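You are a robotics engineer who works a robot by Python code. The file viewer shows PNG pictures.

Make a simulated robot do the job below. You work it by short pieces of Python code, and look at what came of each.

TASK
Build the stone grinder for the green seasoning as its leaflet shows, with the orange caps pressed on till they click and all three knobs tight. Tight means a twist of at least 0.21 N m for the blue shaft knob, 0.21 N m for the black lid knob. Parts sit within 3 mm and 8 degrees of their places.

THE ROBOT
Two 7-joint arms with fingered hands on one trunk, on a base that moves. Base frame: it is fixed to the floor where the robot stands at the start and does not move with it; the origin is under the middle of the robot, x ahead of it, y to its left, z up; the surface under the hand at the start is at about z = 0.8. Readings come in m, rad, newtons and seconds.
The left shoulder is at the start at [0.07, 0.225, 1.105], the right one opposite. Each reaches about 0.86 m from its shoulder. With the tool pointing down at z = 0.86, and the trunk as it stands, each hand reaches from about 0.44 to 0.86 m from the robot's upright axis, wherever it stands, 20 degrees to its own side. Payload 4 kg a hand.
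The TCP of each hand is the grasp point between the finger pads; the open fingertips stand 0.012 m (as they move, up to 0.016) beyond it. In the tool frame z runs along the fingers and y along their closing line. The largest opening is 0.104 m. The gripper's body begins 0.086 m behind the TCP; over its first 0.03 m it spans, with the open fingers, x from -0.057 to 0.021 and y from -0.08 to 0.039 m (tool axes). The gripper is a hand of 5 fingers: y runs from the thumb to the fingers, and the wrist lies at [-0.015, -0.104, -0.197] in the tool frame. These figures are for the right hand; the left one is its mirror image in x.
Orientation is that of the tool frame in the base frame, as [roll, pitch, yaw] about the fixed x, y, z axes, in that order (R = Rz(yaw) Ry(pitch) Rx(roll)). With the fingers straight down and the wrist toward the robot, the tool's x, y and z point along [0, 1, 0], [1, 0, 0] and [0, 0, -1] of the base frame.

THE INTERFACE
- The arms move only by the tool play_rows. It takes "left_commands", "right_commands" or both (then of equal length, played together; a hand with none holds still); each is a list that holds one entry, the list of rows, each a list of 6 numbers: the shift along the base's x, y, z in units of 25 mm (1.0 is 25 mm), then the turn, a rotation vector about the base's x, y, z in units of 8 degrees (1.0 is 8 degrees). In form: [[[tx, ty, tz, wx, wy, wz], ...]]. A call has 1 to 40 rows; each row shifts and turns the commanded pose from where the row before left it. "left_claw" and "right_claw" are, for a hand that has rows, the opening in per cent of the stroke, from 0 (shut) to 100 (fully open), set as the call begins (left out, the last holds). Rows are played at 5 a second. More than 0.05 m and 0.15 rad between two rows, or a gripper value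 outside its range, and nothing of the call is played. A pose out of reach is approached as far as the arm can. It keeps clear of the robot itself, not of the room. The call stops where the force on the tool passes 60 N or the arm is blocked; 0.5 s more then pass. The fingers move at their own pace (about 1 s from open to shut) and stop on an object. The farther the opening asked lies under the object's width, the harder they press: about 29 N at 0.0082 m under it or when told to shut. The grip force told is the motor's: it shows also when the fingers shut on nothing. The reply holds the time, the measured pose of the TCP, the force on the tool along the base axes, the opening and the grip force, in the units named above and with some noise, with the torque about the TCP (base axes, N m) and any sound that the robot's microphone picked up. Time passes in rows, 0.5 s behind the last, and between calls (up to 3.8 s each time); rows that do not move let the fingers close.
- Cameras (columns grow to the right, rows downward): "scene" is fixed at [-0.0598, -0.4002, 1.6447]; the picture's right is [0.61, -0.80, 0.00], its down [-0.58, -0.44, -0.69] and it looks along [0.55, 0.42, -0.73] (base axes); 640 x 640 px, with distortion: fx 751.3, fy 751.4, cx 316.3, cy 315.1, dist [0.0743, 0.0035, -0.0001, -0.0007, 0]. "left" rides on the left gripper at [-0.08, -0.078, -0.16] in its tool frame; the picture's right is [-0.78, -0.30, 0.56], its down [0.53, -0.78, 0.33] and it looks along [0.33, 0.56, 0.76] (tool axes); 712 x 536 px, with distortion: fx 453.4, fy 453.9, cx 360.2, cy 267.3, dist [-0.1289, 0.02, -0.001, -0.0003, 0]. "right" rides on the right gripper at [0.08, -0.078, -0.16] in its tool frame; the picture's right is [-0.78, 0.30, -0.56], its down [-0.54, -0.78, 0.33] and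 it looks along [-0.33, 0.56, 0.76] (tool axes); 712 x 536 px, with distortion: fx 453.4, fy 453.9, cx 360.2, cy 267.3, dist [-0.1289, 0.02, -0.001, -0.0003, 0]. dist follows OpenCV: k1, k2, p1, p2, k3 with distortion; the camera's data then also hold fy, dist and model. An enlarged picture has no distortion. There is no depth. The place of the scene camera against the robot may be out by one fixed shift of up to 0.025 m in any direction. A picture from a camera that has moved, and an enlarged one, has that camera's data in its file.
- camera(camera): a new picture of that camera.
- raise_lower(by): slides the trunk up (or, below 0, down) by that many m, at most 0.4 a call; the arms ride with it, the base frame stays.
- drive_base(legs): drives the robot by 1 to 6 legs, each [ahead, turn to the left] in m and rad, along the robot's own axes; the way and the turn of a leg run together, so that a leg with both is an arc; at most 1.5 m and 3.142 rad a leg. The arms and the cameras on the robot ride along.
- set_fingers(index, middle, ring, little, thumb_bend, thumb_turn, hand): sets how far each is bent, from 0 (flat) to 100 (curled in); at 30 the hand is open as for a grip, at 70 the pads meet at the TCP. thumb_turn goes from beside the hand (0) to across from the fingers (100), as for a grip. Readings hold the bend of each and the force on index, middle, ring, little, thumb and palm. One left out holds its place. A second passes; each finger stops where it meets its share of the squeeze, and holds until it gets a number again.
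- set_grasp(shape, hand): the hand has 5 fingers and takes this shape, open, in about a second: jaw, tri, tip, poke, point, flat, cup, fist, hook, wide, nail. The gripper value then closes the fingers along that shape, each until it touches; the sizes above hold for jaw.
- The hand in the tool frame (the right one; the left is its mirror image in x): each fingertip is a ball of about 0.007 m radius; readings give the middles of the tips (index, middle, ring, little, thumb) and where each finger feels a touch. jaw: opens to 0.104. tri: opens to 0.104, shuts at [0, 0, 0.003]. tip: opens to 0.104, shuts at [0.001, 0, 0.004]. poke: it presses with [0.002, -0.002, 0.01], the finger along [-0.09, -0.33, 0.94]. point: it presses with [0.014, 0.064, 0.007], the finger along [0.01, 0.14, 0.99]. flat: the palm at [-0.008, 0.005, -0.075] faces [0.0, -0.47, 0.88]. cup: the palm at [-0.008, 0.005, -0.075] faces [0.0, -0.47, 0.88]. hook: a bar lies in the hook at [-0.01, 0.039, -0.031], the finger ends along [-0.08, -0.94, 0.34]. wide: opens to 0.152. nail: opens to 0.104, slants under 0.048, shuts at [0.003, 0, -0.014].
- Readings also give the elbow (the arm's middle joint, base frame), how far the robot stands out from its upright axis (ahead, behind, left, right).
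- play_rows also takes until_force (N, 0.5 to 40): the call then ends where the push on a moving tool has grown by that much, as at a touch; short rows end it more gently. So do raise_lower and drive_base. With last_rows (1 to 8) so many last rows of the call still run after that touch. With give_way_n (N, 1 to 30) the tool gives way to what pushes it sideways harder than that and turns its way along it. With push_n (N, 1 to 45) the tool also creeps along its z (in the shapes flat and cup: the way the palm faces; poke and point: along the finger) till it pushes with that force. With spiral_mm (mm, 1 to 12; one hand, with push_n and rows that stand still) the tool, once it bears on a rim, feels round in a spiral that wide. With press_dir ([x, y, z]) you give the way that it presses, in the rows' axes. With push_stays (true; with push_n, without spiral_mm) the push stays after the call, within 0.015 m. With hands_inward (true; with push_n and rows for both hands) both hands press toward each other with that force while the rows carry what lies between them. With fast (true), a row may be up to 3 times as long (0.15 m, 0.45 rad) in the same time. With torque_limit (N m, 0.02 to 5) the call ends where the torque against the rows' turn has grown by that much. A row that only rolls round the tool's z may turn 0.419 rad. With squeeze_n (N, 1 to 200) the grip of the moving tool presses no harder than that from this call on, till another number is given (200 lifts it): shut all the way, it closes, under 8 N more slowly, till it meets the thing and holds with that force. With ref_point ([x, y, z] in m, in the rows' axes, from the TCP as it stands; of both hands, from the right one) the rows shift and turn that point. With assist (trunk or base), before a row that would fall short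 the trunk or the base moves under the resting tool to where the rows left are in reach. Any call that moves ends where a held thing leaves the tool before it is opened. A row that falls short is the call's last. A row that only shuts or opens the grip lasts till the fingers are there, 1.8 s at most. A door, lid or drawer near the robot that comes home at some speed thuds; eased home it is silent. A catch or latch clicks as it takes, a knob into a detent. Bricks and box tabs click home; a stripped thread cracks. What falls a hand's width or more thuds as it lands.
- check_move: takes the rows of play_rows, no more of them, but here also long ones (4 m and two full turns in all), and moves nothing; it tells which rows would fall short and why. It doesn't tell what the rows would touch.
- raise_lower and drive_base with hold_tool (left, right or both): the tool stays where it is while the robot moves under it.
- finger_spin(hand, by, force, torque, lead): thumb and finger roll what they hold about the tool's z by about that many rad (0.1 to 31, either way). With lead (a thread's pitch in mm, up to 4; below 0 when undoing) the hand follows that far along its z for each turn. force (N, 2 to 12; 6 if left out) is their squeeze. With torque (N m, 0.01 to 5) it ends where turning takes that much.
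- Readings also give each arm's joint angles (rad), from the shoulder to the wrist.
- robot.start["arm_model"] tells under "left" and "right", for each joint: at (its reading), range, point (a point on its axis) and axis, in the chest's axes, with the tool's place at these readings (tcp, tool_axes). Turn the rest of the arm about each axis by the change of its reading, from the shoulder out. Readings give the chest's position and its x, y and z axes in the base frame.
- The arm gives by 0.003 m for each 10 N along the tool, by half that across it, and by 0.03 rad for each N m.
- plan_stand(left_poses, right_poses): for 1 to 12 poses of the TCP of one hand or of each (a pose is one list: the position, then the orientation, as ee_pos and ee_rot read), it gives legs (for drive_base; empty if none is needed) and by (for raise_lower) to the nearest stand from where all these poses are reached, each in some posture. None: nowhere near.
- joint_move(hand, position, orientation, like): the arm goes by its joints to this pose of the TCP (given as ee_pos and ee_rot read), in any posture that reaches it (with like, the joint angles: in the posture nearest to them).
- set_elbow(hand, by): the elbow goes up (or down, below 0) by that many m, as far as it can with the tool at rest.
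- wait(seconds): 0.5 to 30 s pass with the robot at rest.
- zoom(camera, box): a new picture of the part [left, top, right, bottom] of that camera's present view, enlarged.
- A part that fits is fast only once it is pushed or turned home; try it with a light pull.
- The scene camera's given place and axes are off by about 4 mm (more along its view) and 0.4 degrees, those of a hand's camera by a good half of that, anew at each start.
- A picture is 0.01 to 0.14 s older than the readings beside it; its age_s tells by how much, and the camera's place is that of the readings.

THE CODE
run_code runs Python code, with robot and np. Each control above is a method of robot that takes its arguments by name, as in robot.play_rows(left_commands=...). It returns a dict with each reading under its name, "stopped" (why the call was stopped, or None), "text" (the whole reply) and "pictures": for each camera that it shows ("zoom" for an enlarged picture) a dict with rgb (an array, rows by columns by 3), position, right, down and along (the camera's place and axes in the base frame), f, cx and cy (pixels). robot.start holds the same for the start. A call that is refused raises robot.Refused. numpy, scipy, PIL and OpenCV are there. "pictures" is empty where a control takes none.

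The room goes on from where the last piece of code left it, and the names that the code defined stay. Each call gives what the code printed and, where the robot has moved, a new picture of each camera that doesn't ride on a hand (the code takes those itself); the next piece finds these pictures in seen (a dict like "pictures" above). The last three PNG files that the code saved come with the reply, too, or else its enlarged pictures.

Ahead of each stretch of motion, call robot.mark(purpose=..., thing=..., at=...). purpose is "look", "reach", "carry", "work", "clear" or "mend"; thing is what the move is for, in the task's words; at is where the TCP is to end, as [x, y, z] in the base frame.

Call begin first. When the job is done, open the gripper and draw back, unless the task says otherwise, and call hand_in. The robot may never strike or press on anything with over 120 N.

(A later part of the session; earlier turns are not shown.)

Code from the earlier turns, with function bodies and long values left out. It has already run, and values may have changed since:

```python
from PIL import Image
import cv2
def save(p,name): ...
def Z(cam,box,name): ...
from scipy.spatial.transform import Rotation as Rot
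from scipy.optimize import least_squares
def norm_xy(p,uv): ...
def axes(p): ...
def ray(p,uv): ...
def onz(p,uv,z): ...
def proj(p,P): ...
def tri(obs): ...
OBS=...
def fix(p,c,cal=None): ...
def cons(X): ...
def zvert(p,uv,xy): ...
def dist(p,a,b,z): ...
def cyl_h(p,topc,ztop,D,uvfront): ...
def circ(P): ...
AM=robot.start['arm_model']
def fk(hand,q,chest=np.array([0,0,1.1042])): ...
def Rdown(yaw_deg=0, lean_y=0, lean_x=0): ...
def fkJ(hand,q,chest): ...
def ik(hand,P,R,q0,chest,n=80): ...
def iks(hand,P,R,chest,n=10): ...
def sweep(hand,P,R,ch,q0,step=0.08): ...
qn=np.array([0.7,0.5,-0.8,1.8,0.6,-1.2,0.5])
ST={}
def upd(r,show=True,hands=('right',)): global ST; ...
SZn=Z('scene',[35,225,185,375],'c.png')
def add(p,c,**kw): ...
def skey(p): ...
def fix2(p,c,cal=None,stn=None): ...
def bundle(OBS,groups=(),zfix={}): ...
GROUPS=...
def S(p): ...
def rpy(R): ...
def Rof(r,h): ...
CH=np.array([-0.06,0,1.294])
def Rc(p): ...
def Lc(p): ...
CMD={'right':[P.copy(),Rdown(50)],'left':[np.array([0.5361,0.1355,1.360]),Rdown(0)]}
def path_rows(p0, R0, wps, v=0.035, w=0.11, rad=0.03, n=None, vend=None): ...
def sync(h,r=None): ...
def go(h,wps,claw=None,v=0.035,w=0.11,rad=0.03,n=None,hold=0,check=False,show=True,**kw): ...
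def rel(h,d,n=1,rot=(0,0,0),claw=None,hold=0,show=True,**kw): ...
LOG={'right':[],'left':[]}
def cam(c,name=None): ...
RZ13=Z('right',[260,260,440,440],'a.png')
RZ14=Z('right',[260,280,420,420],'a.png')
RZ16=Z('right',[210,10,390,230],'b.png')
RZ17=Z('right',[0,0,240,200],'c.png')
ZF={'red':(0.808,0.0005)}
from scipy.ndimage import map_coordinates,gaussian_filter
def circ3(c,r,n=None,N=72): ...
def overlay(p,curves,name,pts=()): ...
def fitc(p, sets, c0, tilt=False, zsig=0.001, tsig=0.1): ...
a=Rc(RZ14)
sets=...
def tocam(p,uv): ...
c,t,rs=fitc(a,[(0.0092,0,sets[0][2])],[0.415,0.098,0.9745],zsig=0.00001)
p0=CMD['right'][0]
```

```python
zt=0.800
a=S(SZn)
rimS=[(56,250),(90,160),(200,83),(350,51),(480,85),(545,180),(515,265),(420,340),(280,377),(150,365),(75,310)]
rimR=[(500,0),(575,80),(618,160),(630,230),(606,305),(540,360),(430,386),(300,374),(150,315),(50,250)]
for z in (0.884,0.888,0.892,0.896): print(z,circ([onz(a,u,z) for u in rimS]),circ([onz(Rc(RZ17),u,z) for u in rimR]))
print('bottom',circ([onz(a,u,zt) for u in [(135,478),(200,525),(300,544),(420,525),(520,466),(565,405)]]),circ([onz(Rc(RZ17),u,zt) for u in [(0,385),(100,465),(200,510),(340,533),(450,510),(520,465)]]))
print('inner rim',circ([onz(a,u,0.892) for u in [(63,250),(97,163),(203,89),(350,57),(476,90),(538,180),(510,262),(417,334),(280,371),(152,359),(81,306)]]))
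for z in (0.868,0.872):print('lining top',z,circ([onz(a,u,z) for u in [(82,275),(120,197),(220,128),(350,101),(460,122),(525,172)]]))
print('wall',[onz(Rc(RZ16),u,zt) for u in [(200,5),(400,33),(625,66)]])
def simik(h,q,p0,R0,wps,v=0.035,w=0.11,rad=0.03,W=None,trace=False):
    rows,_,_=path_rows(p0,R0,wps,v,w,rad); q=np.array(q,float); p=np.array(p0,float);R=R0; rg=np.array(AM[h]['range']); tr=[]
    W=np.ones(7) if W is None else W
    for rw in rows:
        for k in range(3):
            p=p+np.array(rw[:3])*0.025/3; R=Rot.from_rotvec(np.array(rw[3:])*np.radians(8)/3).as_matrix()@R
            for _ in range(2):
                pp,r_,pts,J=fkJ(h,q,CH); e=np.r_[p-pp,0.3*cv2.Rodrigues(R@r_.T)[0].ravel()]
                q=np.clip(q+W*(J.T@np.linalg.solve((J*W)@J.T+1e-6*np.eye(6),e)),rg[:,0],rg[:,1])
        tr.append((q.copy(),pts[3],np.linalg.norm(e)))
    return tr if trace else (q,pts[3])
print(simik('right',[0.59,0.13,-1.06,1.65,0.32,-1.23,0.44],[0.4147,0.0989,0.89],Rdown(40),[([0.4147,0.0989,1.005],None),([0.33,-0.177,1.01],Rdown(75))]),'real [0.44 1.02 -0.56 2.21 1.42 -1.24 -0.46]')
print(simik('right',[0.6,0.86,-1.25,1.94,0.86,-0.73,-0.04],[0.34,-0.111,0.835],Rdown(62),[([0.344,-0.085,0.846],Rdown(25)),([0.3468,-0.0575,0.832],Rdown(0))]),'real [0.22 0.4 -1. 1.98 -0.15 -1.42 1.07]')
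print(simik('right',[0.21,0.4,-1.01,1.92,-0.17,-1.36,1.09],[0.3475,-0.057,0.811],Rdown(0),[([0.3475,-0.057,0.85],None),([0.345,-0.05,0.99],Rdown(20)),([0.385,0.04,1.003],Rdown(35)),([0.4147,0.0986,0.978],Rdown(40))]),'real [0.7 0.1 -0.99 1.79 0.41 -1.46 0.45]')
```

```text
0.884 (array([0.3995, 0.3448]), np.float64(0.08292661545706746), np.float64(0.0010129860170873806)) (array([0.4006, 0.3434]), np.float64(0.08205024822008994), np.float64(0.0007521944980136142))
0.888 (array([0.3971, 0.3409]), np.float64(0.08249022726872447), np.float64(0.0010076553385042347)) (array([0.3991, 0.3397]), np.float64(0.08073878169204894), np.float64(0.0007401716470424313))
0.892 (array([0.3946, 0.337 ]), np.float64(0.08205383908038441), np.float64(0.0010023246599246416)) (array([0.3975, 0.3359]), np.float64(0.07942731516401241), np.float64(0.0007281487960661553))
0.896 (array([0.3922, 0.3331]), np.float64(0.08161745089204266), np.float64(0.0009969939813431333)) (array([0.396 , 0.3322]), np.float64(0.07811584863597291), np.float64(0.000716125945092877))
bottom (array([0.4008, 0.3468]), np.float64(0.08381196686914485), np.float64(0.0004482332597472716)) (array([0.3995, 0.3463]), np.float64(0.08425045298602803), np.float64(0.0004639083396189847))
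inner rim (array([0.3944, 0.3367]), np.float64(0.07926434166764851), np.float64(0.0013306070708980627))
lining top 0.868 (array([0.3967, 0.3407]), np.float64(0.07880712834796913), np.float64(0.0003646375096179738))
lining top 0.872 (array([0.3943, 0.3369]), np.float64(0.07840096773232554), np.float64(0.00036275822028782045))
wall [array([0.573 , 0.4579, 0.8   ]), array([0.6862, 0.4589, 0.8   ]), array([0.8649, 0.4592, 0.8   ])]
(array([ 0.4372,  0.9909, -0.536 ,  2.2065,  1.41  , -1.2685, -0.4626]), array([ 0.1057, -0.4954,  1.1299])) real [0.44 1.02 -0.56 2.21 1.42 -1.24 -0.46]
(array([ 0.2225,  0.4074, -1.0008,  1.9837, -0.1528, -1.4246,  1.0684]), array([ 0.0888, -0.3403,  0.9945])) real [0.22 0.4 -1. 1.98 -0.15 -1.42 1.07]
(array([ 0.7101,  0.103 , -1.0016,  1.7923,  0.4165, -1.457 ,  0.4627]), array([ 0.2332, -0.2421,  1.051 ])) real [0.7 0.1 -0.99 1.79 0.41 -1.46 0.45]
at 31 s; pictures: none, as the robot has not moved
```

```python
DR=np.array([0.400,0.345])
Ppre=np.array([0.399,0.336,0.93])
sw=sweep('left',Ppre,Rdown(0),CH,qn)
sw.sort(key=lambda x:x[2][1])
rgL=np.array(AM['left']['range'])
mg=lambda h,q: np.min(np.minimum(q-np.array(AM[h]['range'])[:,0],np.array(AM[h]['range'])[:,1]-q))
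for ey in (0.26,0.30,0.34):
    q,m,el=min(sw,key=lambda x:abs(x[2][1]-ey)); print('start',q.round(2),round(m,2),el)
    for yaw in (0,-25):
        tr=simik('left',q,Ppre,Rdown(0),[([0.399,0.336,0.835],None),([0.399,0.336,0.93],None),([0.41,0.30,1.02],Rdown(yaw/3)),([0.414,0.09,1.02],Rdown(yaw)),([0.414,0.09,0.90],None)],trace=True)
        print('   yaw',yaw,'max elbow y %.3f min margin %.2f maxerr %.4f'%(max(t[1][1] for t in tr),min(mg('left',t[0]) for t in tr),max(t[2] for t in tr)),tr[-1][0].round(2),tr[-1][1], 'min elbow y',min(t[1][1] for t in tr).round(3))
q,m,el=min(sw,key=lambda x:abs(x[2][1]-0.30))
q0=np.array(ST['left_joint angles'])
for t in np.linspace(0,1,11):
    p,r_,pts=fk('left',q0+(q-q0)*t,CH);print(p,r_[:,2].round(2),pts[3],pts[5])
```

```text
start [ 0.06  0.07  0.39  2.1   0.27 -1.56 -0.3 ] 0.41 [0.0465 0.255  0.9669]
   yaw 0 max elbow y 0.256 min margin 0.14 maxerr 0.0002 [ 0.02 -0.13 -0.3   2.01 -0.28 -1.43  0.22] [0.0361 0.1759 0.9682] min elbow y 0.155
   yaw -25 max elbow y 0.268 min margin 0.13 maxerr 0.0003 [ 0.06 -0.06 -0.21  2.    0.1  -1.44 -0.22] [0.0492 0.2021 0.9666] min elbow y 0.19
start [ 0.01  0.2   0.3   2.1   0.34 -1.52 -0.15] 0.41 [0.0307 0.2979 0.9723]
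   yaw 0 max elbow y 0.300 min margin 0.13 maxerr 0.0002 [ 0.07 -0.   -0.4   2.01 -0.21 -1.47  0.36] [0.0513 0.2172 0.9662] min elbow y 0.197
   yaw -25 max elbow y 0.312 min margin 0.17 maxerr 0.0003 [ 0.1   0.08 -0.31  2.    0.16 -1.42 -0.07] [0.0603 0.244  0.9679] min elbow y 0.233
start [-0.03  0.35  0.22  2.1   0.41 -1.46 -0.01] 0.41 [0.0188 0.3411 0.9846]
   yaw 0 max elbow y 0.343 min margin 0.12 maxerr 0.0002 [ 0.13  0.12 -0.49  2.01 -0.15 -1.49  0.5 ] [0.0688 0.2545 0.9701] min elbow y 0.236
   yaw -25 max elbow y 0.355 min margin 0.21 maxerr 0.0003 [ 0.14  0.2  -0.41  2.    0.22 -1.39  0.07] [0.0739 0.2821 0.9748] min elbow y 0.272
[0.5351 0.1362 1.3591] [ 0. -0. -1.] [0.3227 0.3275 1.3243] [0.4305 0.1513 1.5562]
[0.5431 0.1284 1.315 ] [-0.01 -0.04 -1.  ] [0.3246 0.3242 1.2748] [0.4423 0.1616 1.5119]
[0.5476 0.1261 1.2717] [-0.01 -0.09 -1.  ] [0.3186 0.3211 1.2253] [0.4498 0.1758 1.4665]
[0.549  0.1298 1.2286] [-0.01 -0.13 -0.99] [0.3047 0.318  1.1771] [0.4525 0.1932 1.4201]
[0.5469 0.1401 1.1853] [-0.   -0.17 -0.98] [0.2832 0.3151 1.1314] [0.4498 0.2133 1.373 ]
[0.5406 0.1573 1.1412] [ 0.01 -0.2  -0.98] [0.2544 0.3122 1.0894] [0.4411 0.2354 1.3256]
[0.5288 0.1813 1.0962] [ 0.02 -0.21 -0.98] [0.2191 0.3093 1.0524] [0.4256 0.2588 1.2788]
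[0.5101 0.2119 1.0509] [ 0.03 -0.2  -0.98] [0.178  0.3065 1.0213] [0.4031 0.2828 1.234 ]
[0.4829 0.2486 1.0066] [ 0.04 -0.16 -0.99] [0.1321 0.3036 0.9971] [0.3734 0.3067 1.1927]
[0.446  0.2904 0.9654] [ 0.03 -0.09 -1.  ] [0.0826 0.3008 0.9806] [0.3369 0.3296 1.1566]
[0.399 0.336 0.93 ] [ 0.  0. -1.] [0.0307 0.2979 0.9723] [0.2946 0.351  1.1272]
at 31 s; pictures: none, as the robot has not moved
```

```python
robot.mark(purpose='reach',thing='drum',at=[0.398,0.336,0.838])
Ppre=np.array([0.398,0.336,0.96])
sw=sweep('left',Ppre,Rdown(0),CH,qn)
q,m,el=min(sw,key=lambda x:abs(x[2][1]-0.33));print(q,m,el)
r=upd(robot.joint_move(hand='left',position=Ppre.tolist(),orientation=rpy(Rdown(0)),like=q.tolist()),hands=('left',))
CMD['left']=[Ppre.copy(),Rdown(0)]
print(r['stands out'])
L2=cam('left','l.png');LZ6=Z('left',[300,280,560,480],'a.png')
```

```text
[ 0.0348  0.2874  0.2767  2.1528  0.3898 -1.5947 -0.0632] 0.3605024138915387 [0.04   0.3238 0.98  ]
t 34.1 stopped: None
 left pos [0.3973, 0.3365, 0.9589] rot [3.138, -0.002, 1.571] F [0.4, -0.4, 0.2] T [0.01, 0.01, -0.02] w 0.1036 gf 0.1 ff [0.0, 0.1, 0.0, 0.0, 0.0, 0.1] q [ 0.02  0.3   0.27  2.15  0.4  -1.58 -0.05] elbow [0.0377, 0.3282, 0.9839]
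[0.534, 0.27, 0.399, 0.579]
at 34 s; pictures: scene, l.png, a.png
```

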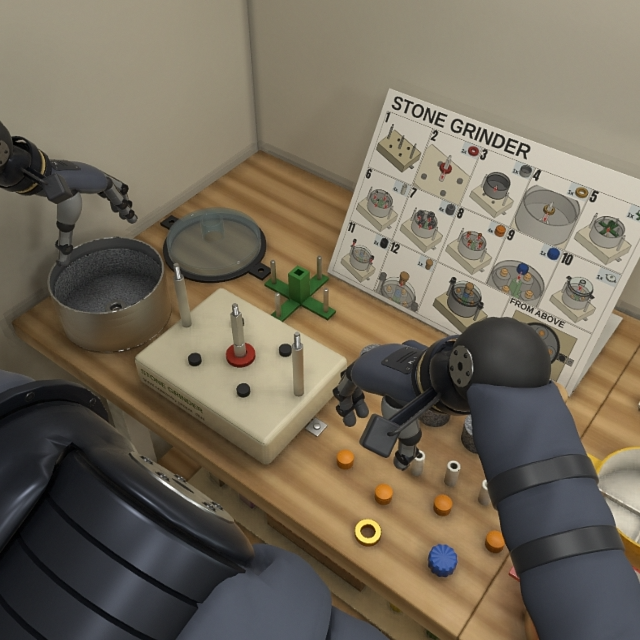

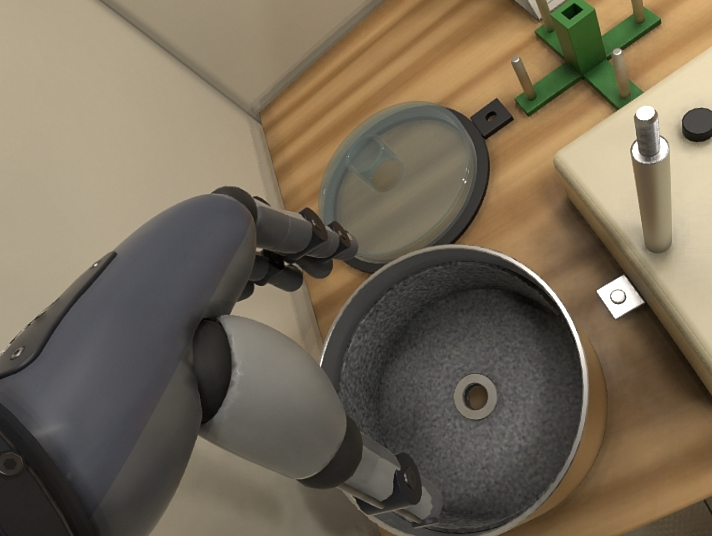

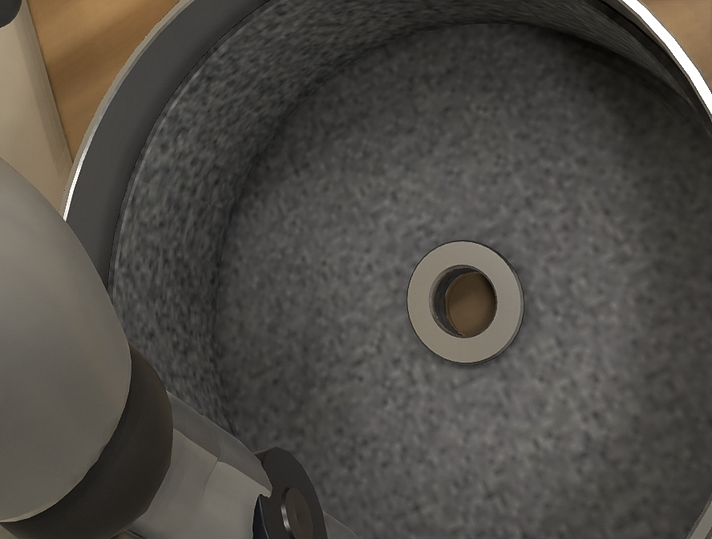

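```python
LZ7=Z('left',[470,0,712,182],'a.png')
LZ8=Z('left',[310,90,520,250],'b.png')
RZ19=Z('right',[300,0,500,190],'c.png')
```

```text
at 34 s; pictures: a.png, b.png, c.png
```

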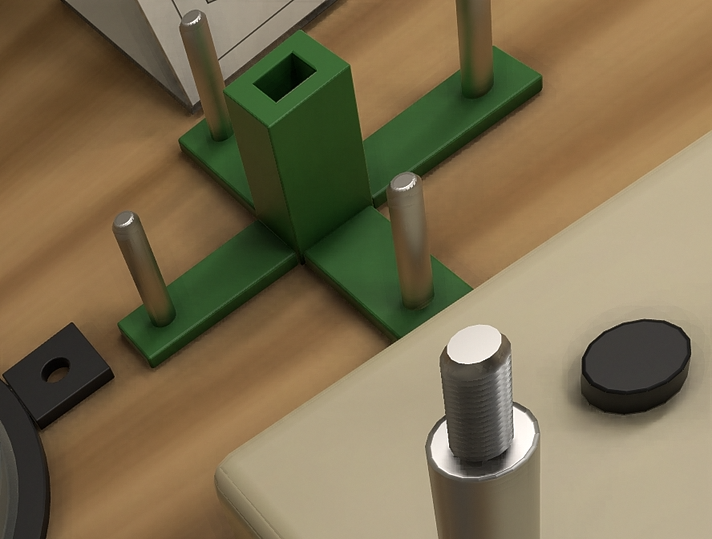

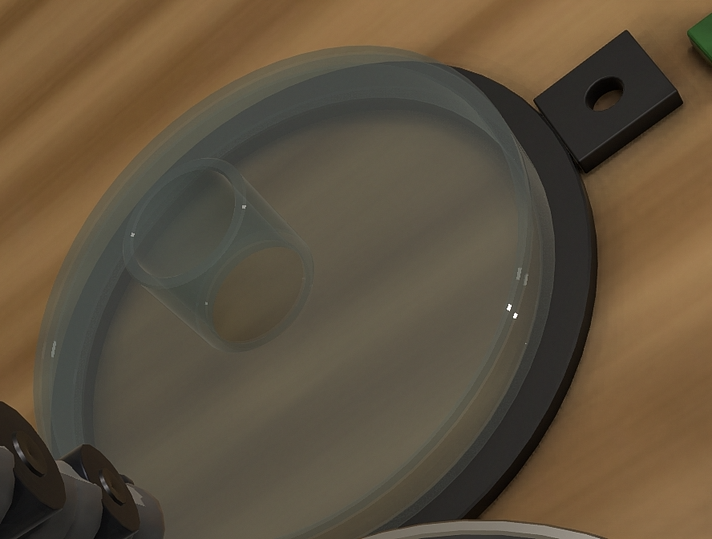

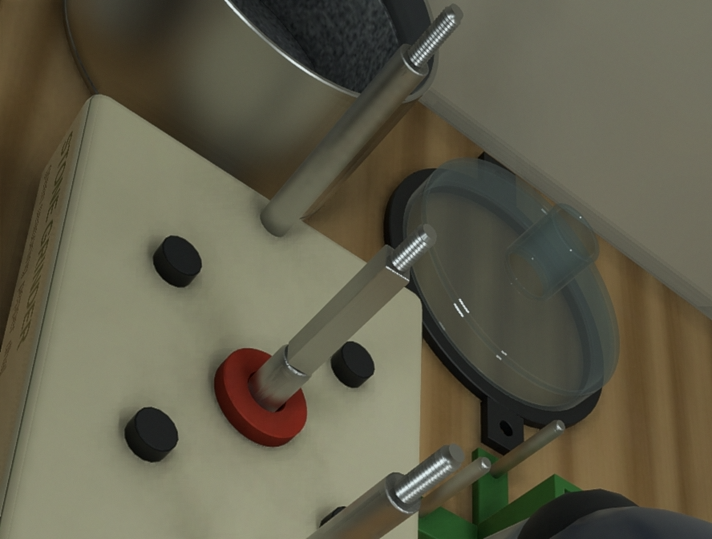

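```python
add(LZ7,'L',pinPx=(192,17),pinPy=(124,219),pinMx=(404,181),lidear=(56,370),hPP=(224,91),hPM=(302,29),hMM=(350,65),hMP=(270,127),postL=(474,344),padPP=(636,356))
add(LZ8,'L',lidear=(604,93),chute=(184,223))
add(LZ6,'L',drumhub=(464,301))
add(RZ19,'R',postL=(456,13),shaft=(430,234),postR=(455,456),lidear=(506,428),pinPy=(560,425),pinMx=(485,464),padMP=(181,255),padMM=(156,429),chute=(574,229))
CAL,STN,X,SD,cost,sdc=bundle(OBS,GROUPS,ZF)
print(CAL,cost,sdc)
for k in ('shaft','postL','postR','drumhub','chute','lidear','lidear2','pin+x','pin-x','pin+y','pin-y','h++','h--','pad--'): print(k,X[k],SD[k])
a=Lc(L2)
for z in (0.881,0.883,0.885):print(z,circ([onz(a,u,z) for u in [(322,360),(355,290),(400,255),(455,245),(520,262),(570,315),(590,390),(578,460),(540,510)]]))
a=Lc(LZ6);z=X['drumhub'][2]
print(circ([onz(a,u,z) for u in [(430,300),(460,265),(497,300),(467,337)]]),circ([onz(a,u,z) for u in [(407,300),(460,240),(522,300),(467,362)]]))
```

```text
resid h-+ L (np.float64(0.5198), np.float64(0.0548), np.float64(1.3279)) [-3.2 -3.6]
  resid chute R (np.float64(0.229), np.float64(-0.2321), np.float64(1.1686)) [0.3 3.3]
  resid g3 R (np.float64(0.4274), np.float64(-0.2629), np.float64(1.3162)) [-3.  -0.3]
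  resid g1 S (np.float64(-0.0598), np.float64(-0.4002), np.float64(1.6447)) [ 6. -0.]
  resid g3 S (np.float64(-0.0598), np.float64(-0.4002), np.float64(1.6447)) [3.3 0.2]
{'S': array([ 0.    , -0.0007,  0.0025,  0.0092, -0.004 ,  0.0015]), 'L': array([-0.0007, -0.0003,  0.0006,  0.0012, -0.0005, -0.0029]), 'R': array([ 0.0014,  0.0026,  0.0033, -0.    ,  0.0039, -0.0011])} 62.203447216952625 [0.0019 0.002  0.0018 0.0018 0.0019 0.0016 0.0013 0.0011 0.0013 0.0018 0.002  0.0019 0.0011 0.0012 0.0012 0.0017 0.0016 0.0016]
shaft [0.4147 0.0976 0.9585] [0.0011 0.0012 0.0013]
postL [0.4146 0.1996 0.9715] [0.0012 0.0012 0.0012]
postR [ 0.4143 -0.0047  0.9715] [0.0011 0.0011 0.0012]
drumhub [0.3984 0.3414 0.8181] [0.0014 0.0016 0.0018]
chute [0.6035 0.3274 0.8631] [0.0018 0.0016 0.0017]
lidear [0.6041 0.2258 0.8077] [0.0014 0.0014 0.0014]
lidear2 [0.6046 0.4306 0.8077] [0.0017 0.0019 0.0015]
pin+x [0.6462 0.1378 0.8541] [0.0013 0.0014 0.0013]
pin-x [0.5425 0.1376 0.854 ] [0.0012 0.0013 0.0013]
pin+y [0.5943 0.1898 0.854 ] [0.0013 0.0014 0.0013]
pin-y [0.5944 0.0857 0.854 ] [0.0012 0.0013 0.0013]
h++ [0.6058 0.1496 0.8593] [0.0013 0.0013 0.0013]
h-- [0.5824 0.1261 0.8594] [0.0013 0.0013 0.0013]
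pad-- [0.3704 0.0537 0.8646] [0.0011 0.0012 0.0013]
0.881 (array([0.4006, 0.3436]), np.float64(0.08453447811606135), np.float64(0.001809517227654267))
0.883 (array([0.3999, 0.3428]), np.float64(0.08382054414116841), np.float64(0.0017942349918667055))
0.885 (array([0.3992, 0.3421]), np.float64(0.08310661016627127), np.float64(0.0017789527560737178))
(array([0.3987, 0.3416]), np.float64(0.00907206442009376), np.float64(2.8835808351302186e-05)) (array([0.3988, 0.3415]), np.float64(0.015452115492497802), np.float64(6.189937873208283e-05))
at 34 s; pictures: none, as the robot has not moved
```

```python
r=go('left',[([0.3958,0.3328,0.90],None)],claw=80,v=0.02,show=False)
r=go('left',[([0.3958,0.3328,0.842],None)],v=0.012,until_force=4)
print(r['left_fingertips'],r['left_bend'])
L3=cam('left','l.png');SZq=Z('scene',[20,205,190,375],'a.png')
```

```text
t 38.5 stopped: None
 left pos [0.3957, 0.3331, 0.842] rot [-3.141, -0.001, 1.57] F [-0.1, 1.4, 0.5] T [-0.02, -0.03, -0.04] w 0.0852 gf 0.0 ff [0.0, 0.0, 0.1, 0.0, 0.0, 0.1] q [-0.12  0.23  0.22  1.92  0.34 -1.2  -0.13] elbow [-0.0091, 0.3057, 0.9762]
 {"left joints allow a turn about the tool's z of": [3.491, -0.698]}
[[-0.0055, 0.0489, 0.0036], [0.0112, 0.0495, 0.0037], [0.0274, 0.0489, 0.0006], [0.0432, 0.0496, -0.015], [-0.0005, -0.0498, 0.0032]] [38.0, 38.0, 38.0, 38.0, 37.0, 98.0]
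at 38 s; pictures: scene, l.png, a.png
```

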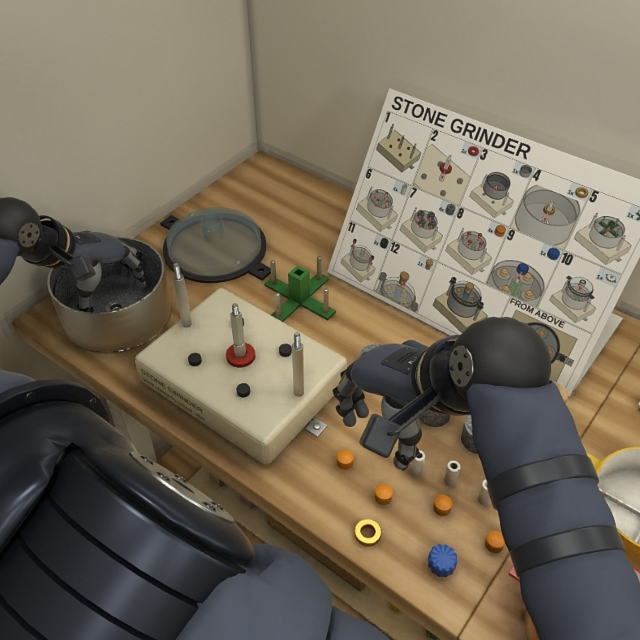

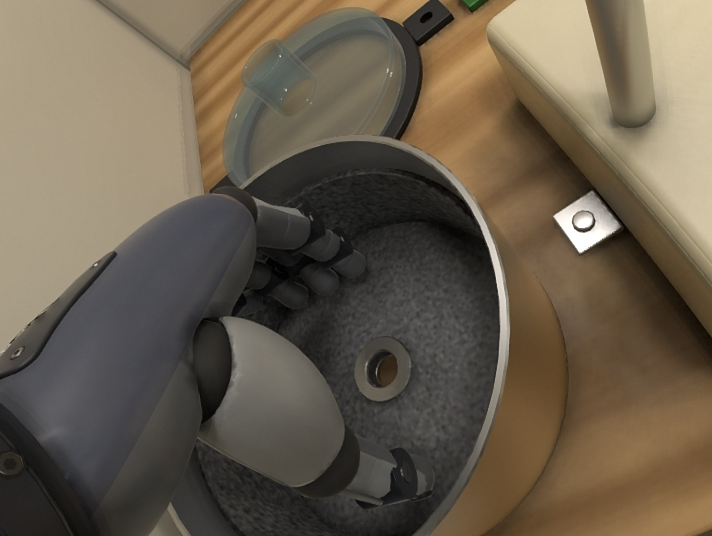

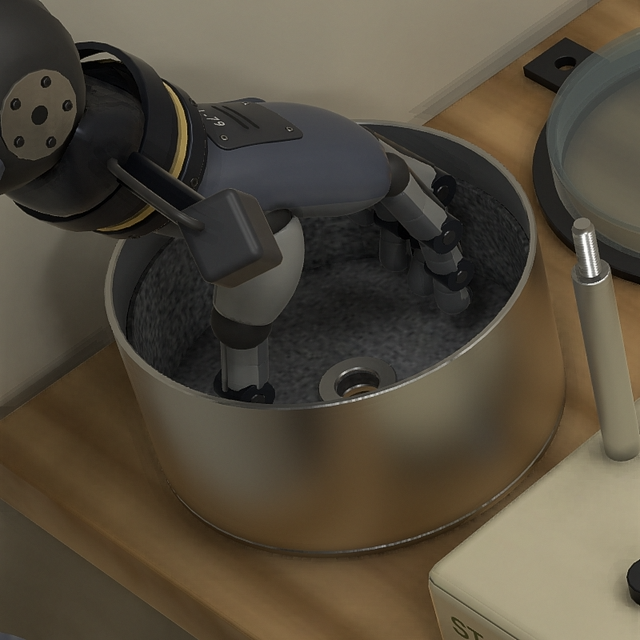

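```python
r=upd(robot.set_fingers(hand='left',index=18,middle=18,ring=21,little=25,thumb_bend=17),hands=('left',))
print(r['left_fingertips'],r['left_bend'])
L3=cam('left','l.png');SZq=Z('scene',[20,205,190,375],'a.png')
```

```text
t 40.4 stopped: None
 left pos [0.3953, 0.3328, 0.8416] rot [-3.14, -0.001, 1.572] F [-3.8, -0.7, 0.1] T [0.02, 0.08, 0.02] w 0.1206 gf 4.0 ff [0.0, 6.0, 0.0, 0.0, 3.1, 0.0] q [-0.12  0.23  0.22  1.92  0.34 -1.2  -0.13] elbow [-0.0091, 0.3057, 0.9762]
 {'left_mean force': [-0.03, -0.53, 0.06], 'left_touch': [None, [0.014, 0.0837, -0.0018], None, None, [0.0087, -0.0711, 0.0039]]}
[[-0.0081, 0.0724, -0.0031], [0.0117, 0.0767, 0.0005], [0.029, 0.0735, -0.005], [0.0448, 0.0605, -0.0227], [0.0123, -0.0618, -0.0018]] [20.0, 19.0, 21.0, 25.0, 22.0, 100.0]
at 40 s; pictures: scene, l.png, a.png
```

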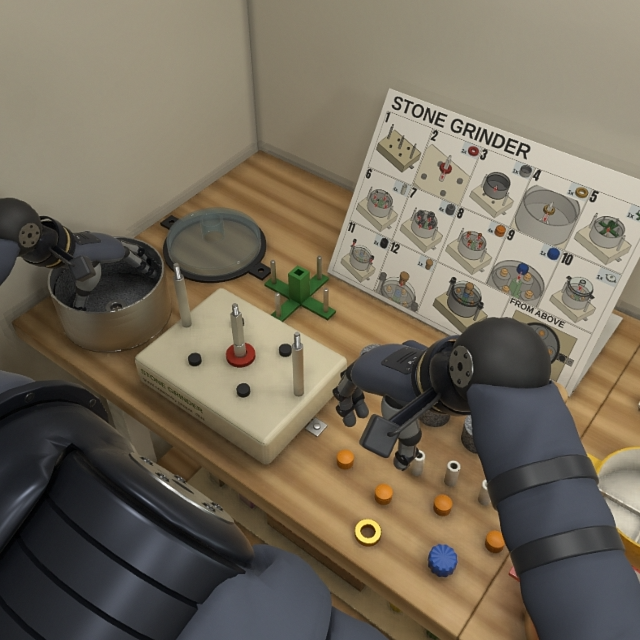

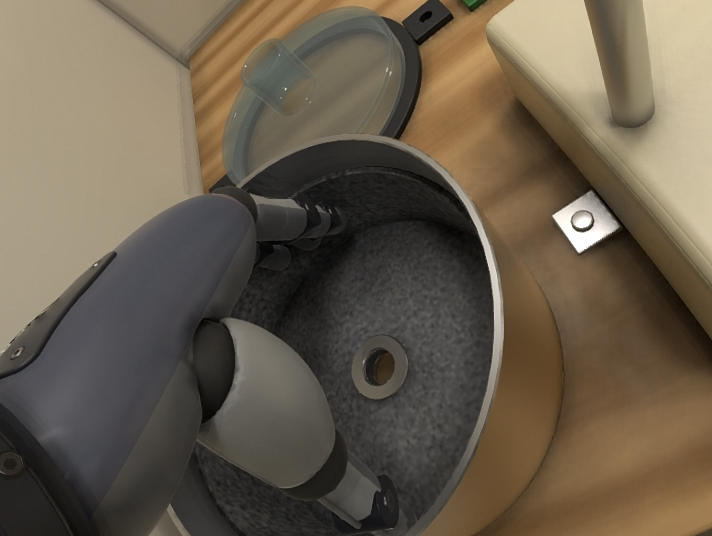

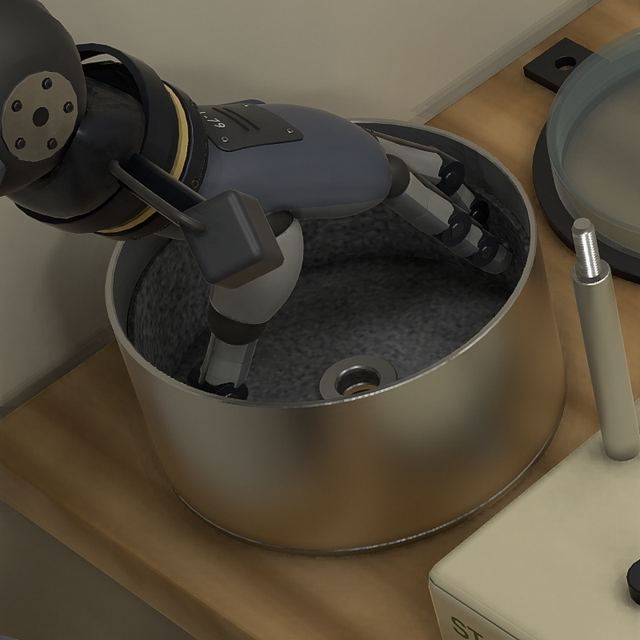

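```python
r=upd(robot.set_fingers(hand='left',index=11,middle=13,ring=13,little=14,thumb_bend=7),hands=('left',))
print(r['left_fingertips'],r['left_bend'])
L3=cam('left','l.png')
```

```text
t 41.5 stopped: None
 left pos [0.3954, 0.332, 0.8415] rot [-3.127, 0.0, 1.573] F [-2.2, -1.5, 0.0] T [-0.03, 0.46, 0.09] w 0.1231 gf 16.3 ff [3.3, 7.3, 6.7, 0.1, 14.3, 0.0] q [-0.12  0.23  0.22  1.92  0.34 -1.22 -0.13] elbow [-0.0074, 0.3085, 0.9754]
 {'left_mean force': [-2.4, -0.23, 0.25], 'left_touch': [[-0.0132, 0.0845, -0.0056], [0.0101, 0.0897, -0.0047], [0.0344, 0.0869, -0.0059], None, [0.0146, -0.0648, 0.0047]]}
[[-0.0095, 0.0774, -0.0074], [0.0099, 0.0837, -0.0019], [0.0297, 0.0804, -0.0111], [0.0478, 0.0664, -0.0253], [0.0157, -0.0563, 0.0]] [15.0, 16.0, 15.0, 17.0, 33.0, 100.0]
at 41 s; pictures: scene, l.png
```

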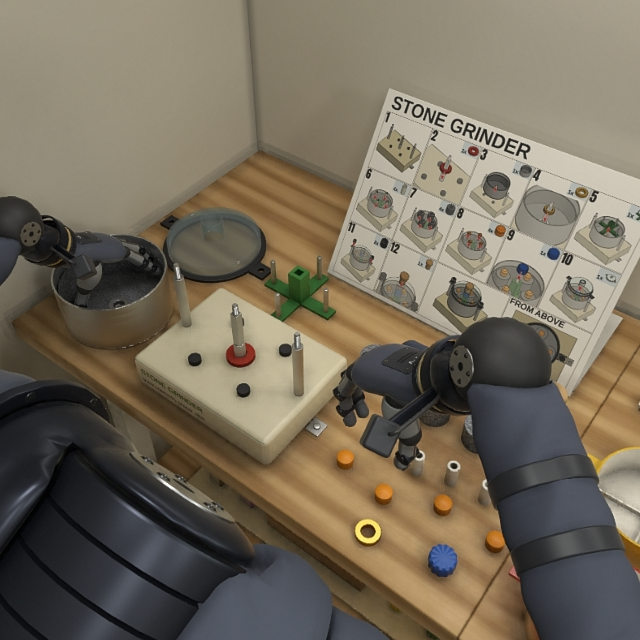

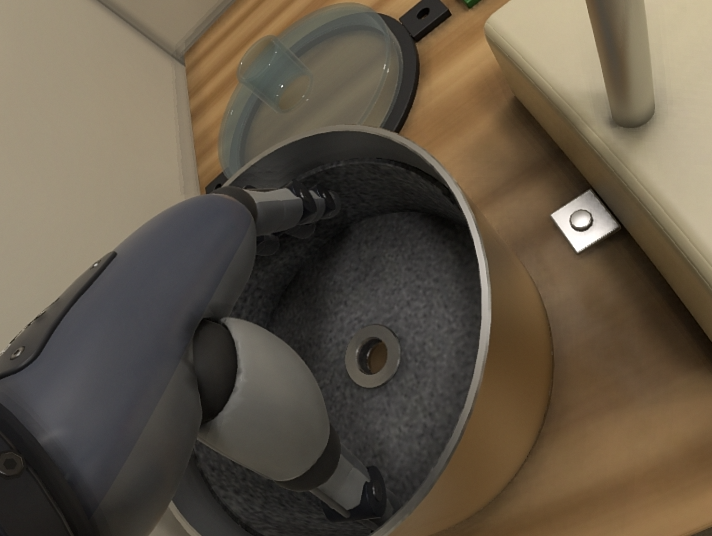

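```python
robot.mark(purpose='carry',thing='drum',at=[0.405,0.085,0.907])
r=go('left',[(CMD['left'][0]+[-0.002,0,0.03],None)],v=0.007,hold=2)
print(r['left_fingertips'],r['left_bend'])
L4=cam('left','l.png');SZq=Z('scene',[20,195,190,365],'a.png');LZ9=Z('left',[300,290,440,420],'b.png')
```

```text
t 44.1 stopped: None
 left pos [0.394, 0.3333, 0.8728] rot [3.141, 0.001, 1.573] F [-0.3, 0.7, -7.7] T [-0.11, -0.04, 0.07] w 0.1233 gf 14.8 ff [2.9, 6.6, 6.0, 0.1, 14.3, 0.0] q [-0.1   0.23  0.24  2.    0.35 -1.3  -0.12] elbow [0.0006, 0.3082, 0.9769]
 {'left_mean force': [0.13, -0.02, -9.13], 'left_touch': [[-0.0148, 0.0875, -0.0055], [0.0101, 0.0906, -0.0021], [0.0338, 0.0881, -0.0066], None, [0.0132, -0.0635, 0.0009]], "left joints allow a turn about the tool's z of": [3.665, -0.873]}
[[-0.0094, 0.0804, -0.0078], [0.0099, 0.0846, -0.0035], [0.0303, 0.082, -0.0109], [0.0483, 0.0655, -0.0254], [0.0162, -0.0558, -0.0001]] [14.0, 15.0, 14.0, 16.0, 33.0, 100.0]
at 44 s; pictures: scene, l.png, a.png, b.png
```

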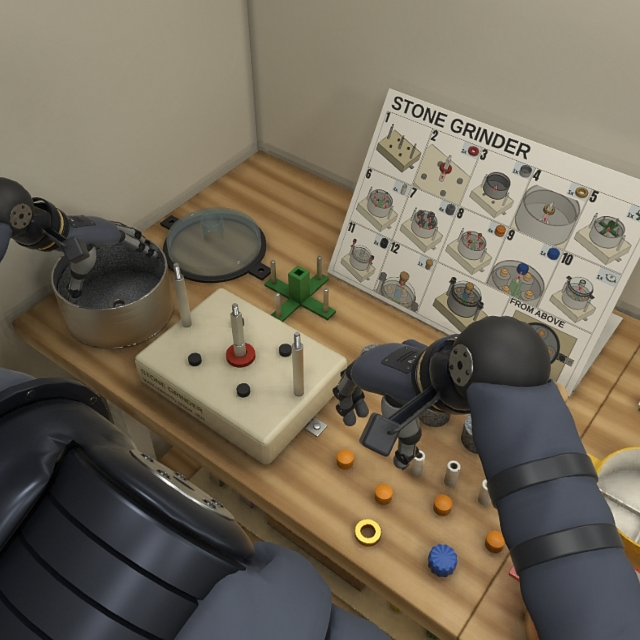

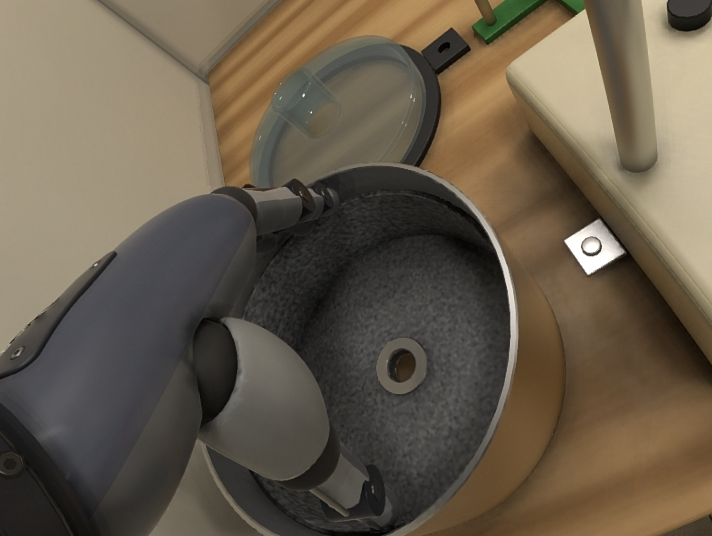

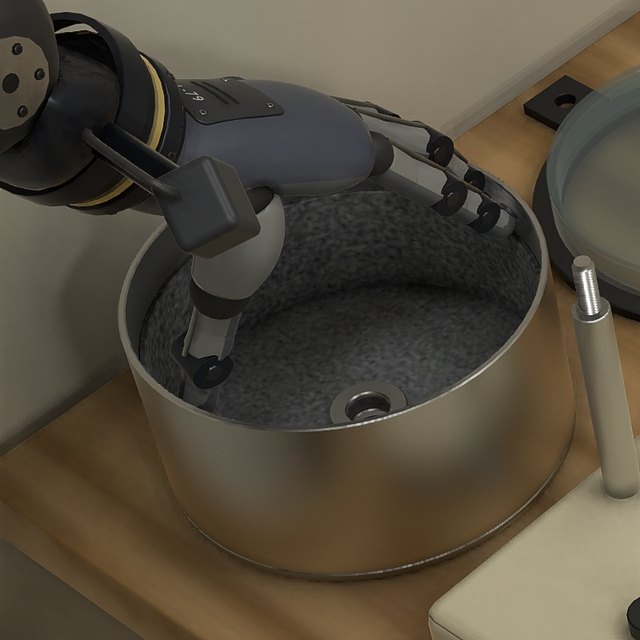

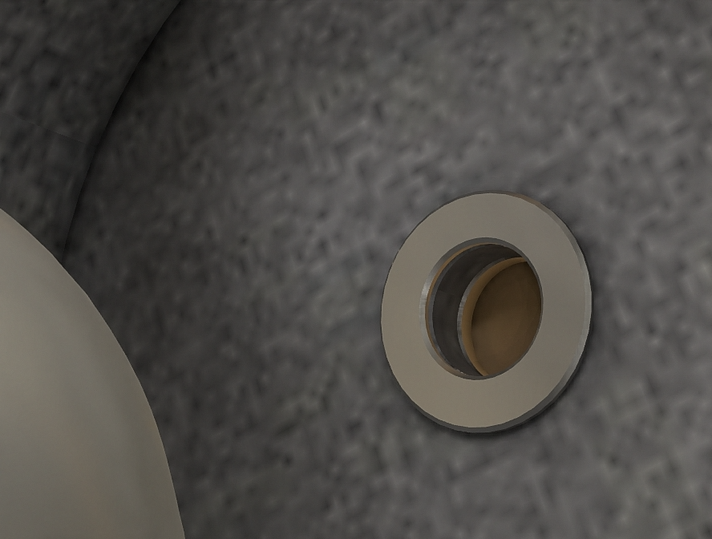

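```python
def gray(p,s=0.8): return gaussian_filter(np.asarray(p['rgb']).astype(float),(s,s,0))
def edges(p,C,half=6,G=None,minmag=4,sign=0):
    # find colour edges across the projected closed curve C
    G=gray(p) if G is None else G; uv=proj(p,C); T=np.roll(uv,-1,0)-np.roll(uv,1,0); N=np.c_[T[:,1],-T[:,0]]; N/=np.linalg.norm(N,axis=1)[:,None]
    if np.mean(((uv-uv.mean(0))*N).sum(1))<0: N=-N
    s=np.arange(-half,half+0.01,0.25); out=[]; H,W=G.shape[:2]
    for i,(u,n) in enumerate(zip(uv,N)):
        q=u+s[:,None]*n
        if q.min()<1 or q[:,0].max()>W-2 or q[:,1].max()>H-2: continue
        v=np.stack([map_coordinates(G[...,k],[q[:,1],q[:,0]],order=1) for k in range(3)],1)
        d=np.gradient(v,0.25,axis=0); g=np.linalg.norm(d,axis=1) if sign==0 else sign*d.sum(1)/1.73
        j=np.argmax(g)
        if g[j]>minmag and 0<j<len(s)-1: out.append((i,q[j]))
    return out
def fitmulti(items,c0,t0=(0,0),tilt=True,zsig=1,tsig=1):
    # items: (pic, radius, dz, pixels)
    c0=np.array(c0,float)
    def res(x):
        n=Rot.from_rotvec([x[3],x[4],0]).as_matrix()[:,2]; r=[]
        for p,rad,dz,uv in items:
            c=x[:3]+n*dz; nn=norm_xy(p,uv); d=np.c_[nn,np.ones(len(nn))]@axes(p).T; o=np.array(p['position'])
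            Q=o+d*(((c-o)@n)/(d@n))[:,None]; r.append((np.linalg.norm(Q-c,axis=1)-rad)/0.0002)
        return np.r_[np.concatenate(r),(x[2]-c0[2])/zsig,(x[3:]-np.array(t0))/(tsig if tilt else 1e-6)]
    s=least_squares(res,np.r_[c0,t0],x_scale=0.001,loss='soft_l1'); return s.x[:3],s.x[3:],np.median(np.abs(s.fun))*0.2
aS=S(SZq);aL=Lc(L4)
rimS=[(119,315),(135,250),(165,222),(480,167),(535,215),(553,265),(520,340),(430,400),(300,432),(200,420),(140,378)]
rimL=[(335,172),(385,163),(440,175),(490,225),(514,290),(517,350),(500,430),(465,495),(425,533),(203,445),(222,490)]
hubL=[(381,310),(420,218),(490,190),(560,222),(592,300),(555,400),(475,433),(405,393)]
c,t,e=fitmulti([(aS,0.0835,0,rimS),(aL,0.0835,0,rimL),(Lc(LZ9),0.016,-0.068,hubL)],[0.405,0.342,0.885]);print(c,np.degrees(t),e)
c0,t0_,e=fitmulti([(S(SZn),0.0835,0,[(56,250),(90,160),(200,83),(350,51),(480,85),(545,180),(515,265),(420,340),(280,377),(150,365),(75,310)]),(Lc(L2),0.0835,0,[(322,360),(355,290),(400,255),(455,245),(520,262),(570,315),(590,390),(578,460),(540,510)]),(Lc(LZ6),0.0155,-0.068,[(407,300),(460,240),(522,300),(467,362)])],[0.40,0.342,0.885]);print('before',c0,np.degrees(t0_),e)
n=Rot.from_rotvec([t[0],t[1],0]).as_matrix()[:,2]
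overlay(aS,[circ3(c,0.0835,t),circ3(c-n*0.084,0.0835,t)],'a.png')
overlay(aL,[circ3(c,0.0835,t),circ3(c-n*0.084,0.0835,t)],'b.png')
RZ20=Z('right',[270,0,450,70],'c.png')
```

```text
[0.4073 0.3449 0.885 ] [-0.951   0.8465] 0.4100263009012978
before [0.3989 0.3428 0.8857] [-0.7725 -0.0998] 0.3583973930437294
at 44 s; pictures: a.png, b.png, c.png
```

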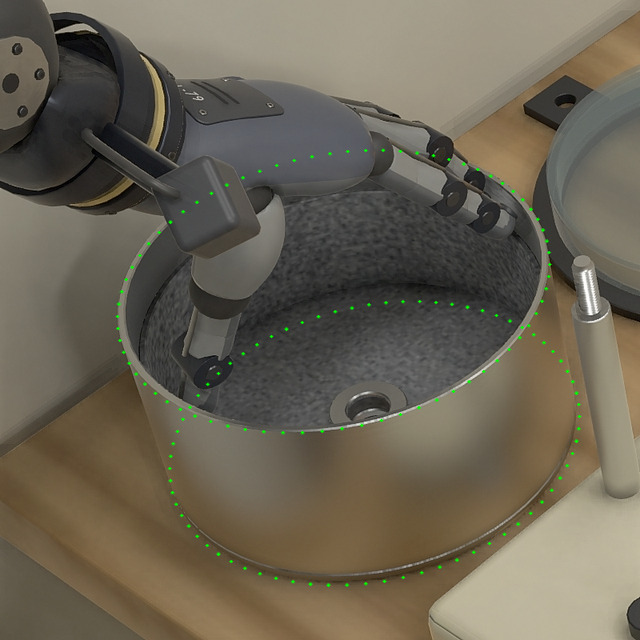

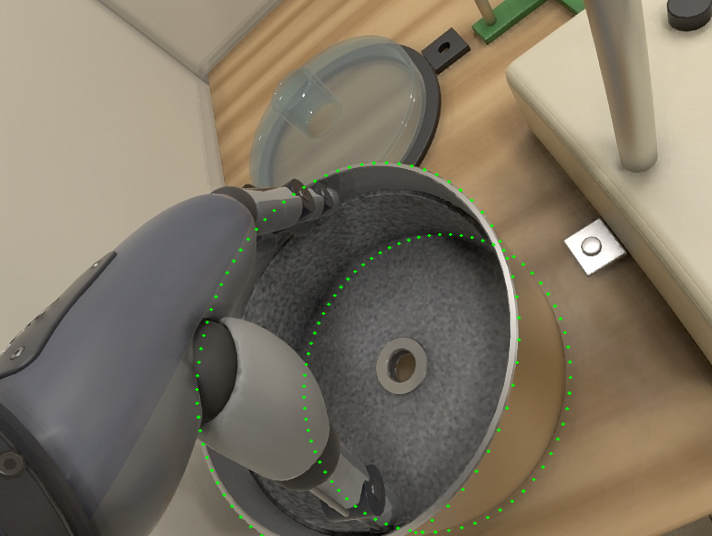

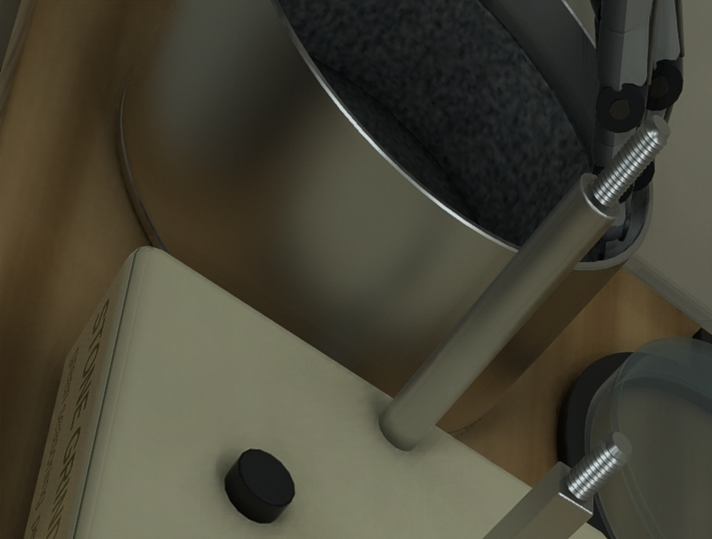

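```python
SZr=Z('scene',[35,225,185,375],'a.png')
def rimfit(pics,c,t,rad=0.083):
    for half in (8,4,2.5):
        items=[]
        for p,cam_,dz,rr,sign,mask in pics:
            n=Rot.from_rotvec([t[0],t[1],0]).as_matrix()[:,2]
            e=[u for i,u in edges(p,circ3(c+n*dz,rr,t,180),half,sign=sign) if mask(i*2)]
            items.append((p,rr,dz,np.array(e)))
        c,t,e=fitmulti(items,c,t)
    return c,t,e,items
for nm,p,c_ in (('before',SZn,c0),('now',SZr,c)):
    a=S(p)
    cc,tt,e,items=rimfit([(a,'S',0,0.0805,1,lambda d:not(60<d<150))],c_,np.zeros(2))
    print(nm,cc,np.degrees(tt),e)
A=np.asarray(SZn['rgb']).astype(float);B=np.asarray(SZr['rgb']).astype(float)
Image.fromarray(np.vstack([A[380:580,60:620],B[380:580,60:620]]).astype(np.uint8)).resize((1120,800),Image.LANCZOS).save('b.png')
print(ST['left_mean force'],ST['left_ft_torque'])
```

```text
before [0.4003 0.3451 0.8842] [0.0607 0.2817] 0.08250800422140991
now [0.4092 0.3475 0.8841] [ 1.4257 -0.4814] 0.2302023331254427
[0.13, -0.02, -9.13] [-0.11, -0.04, 0.07]
at 44 s; pictures: a.png, b.png
```

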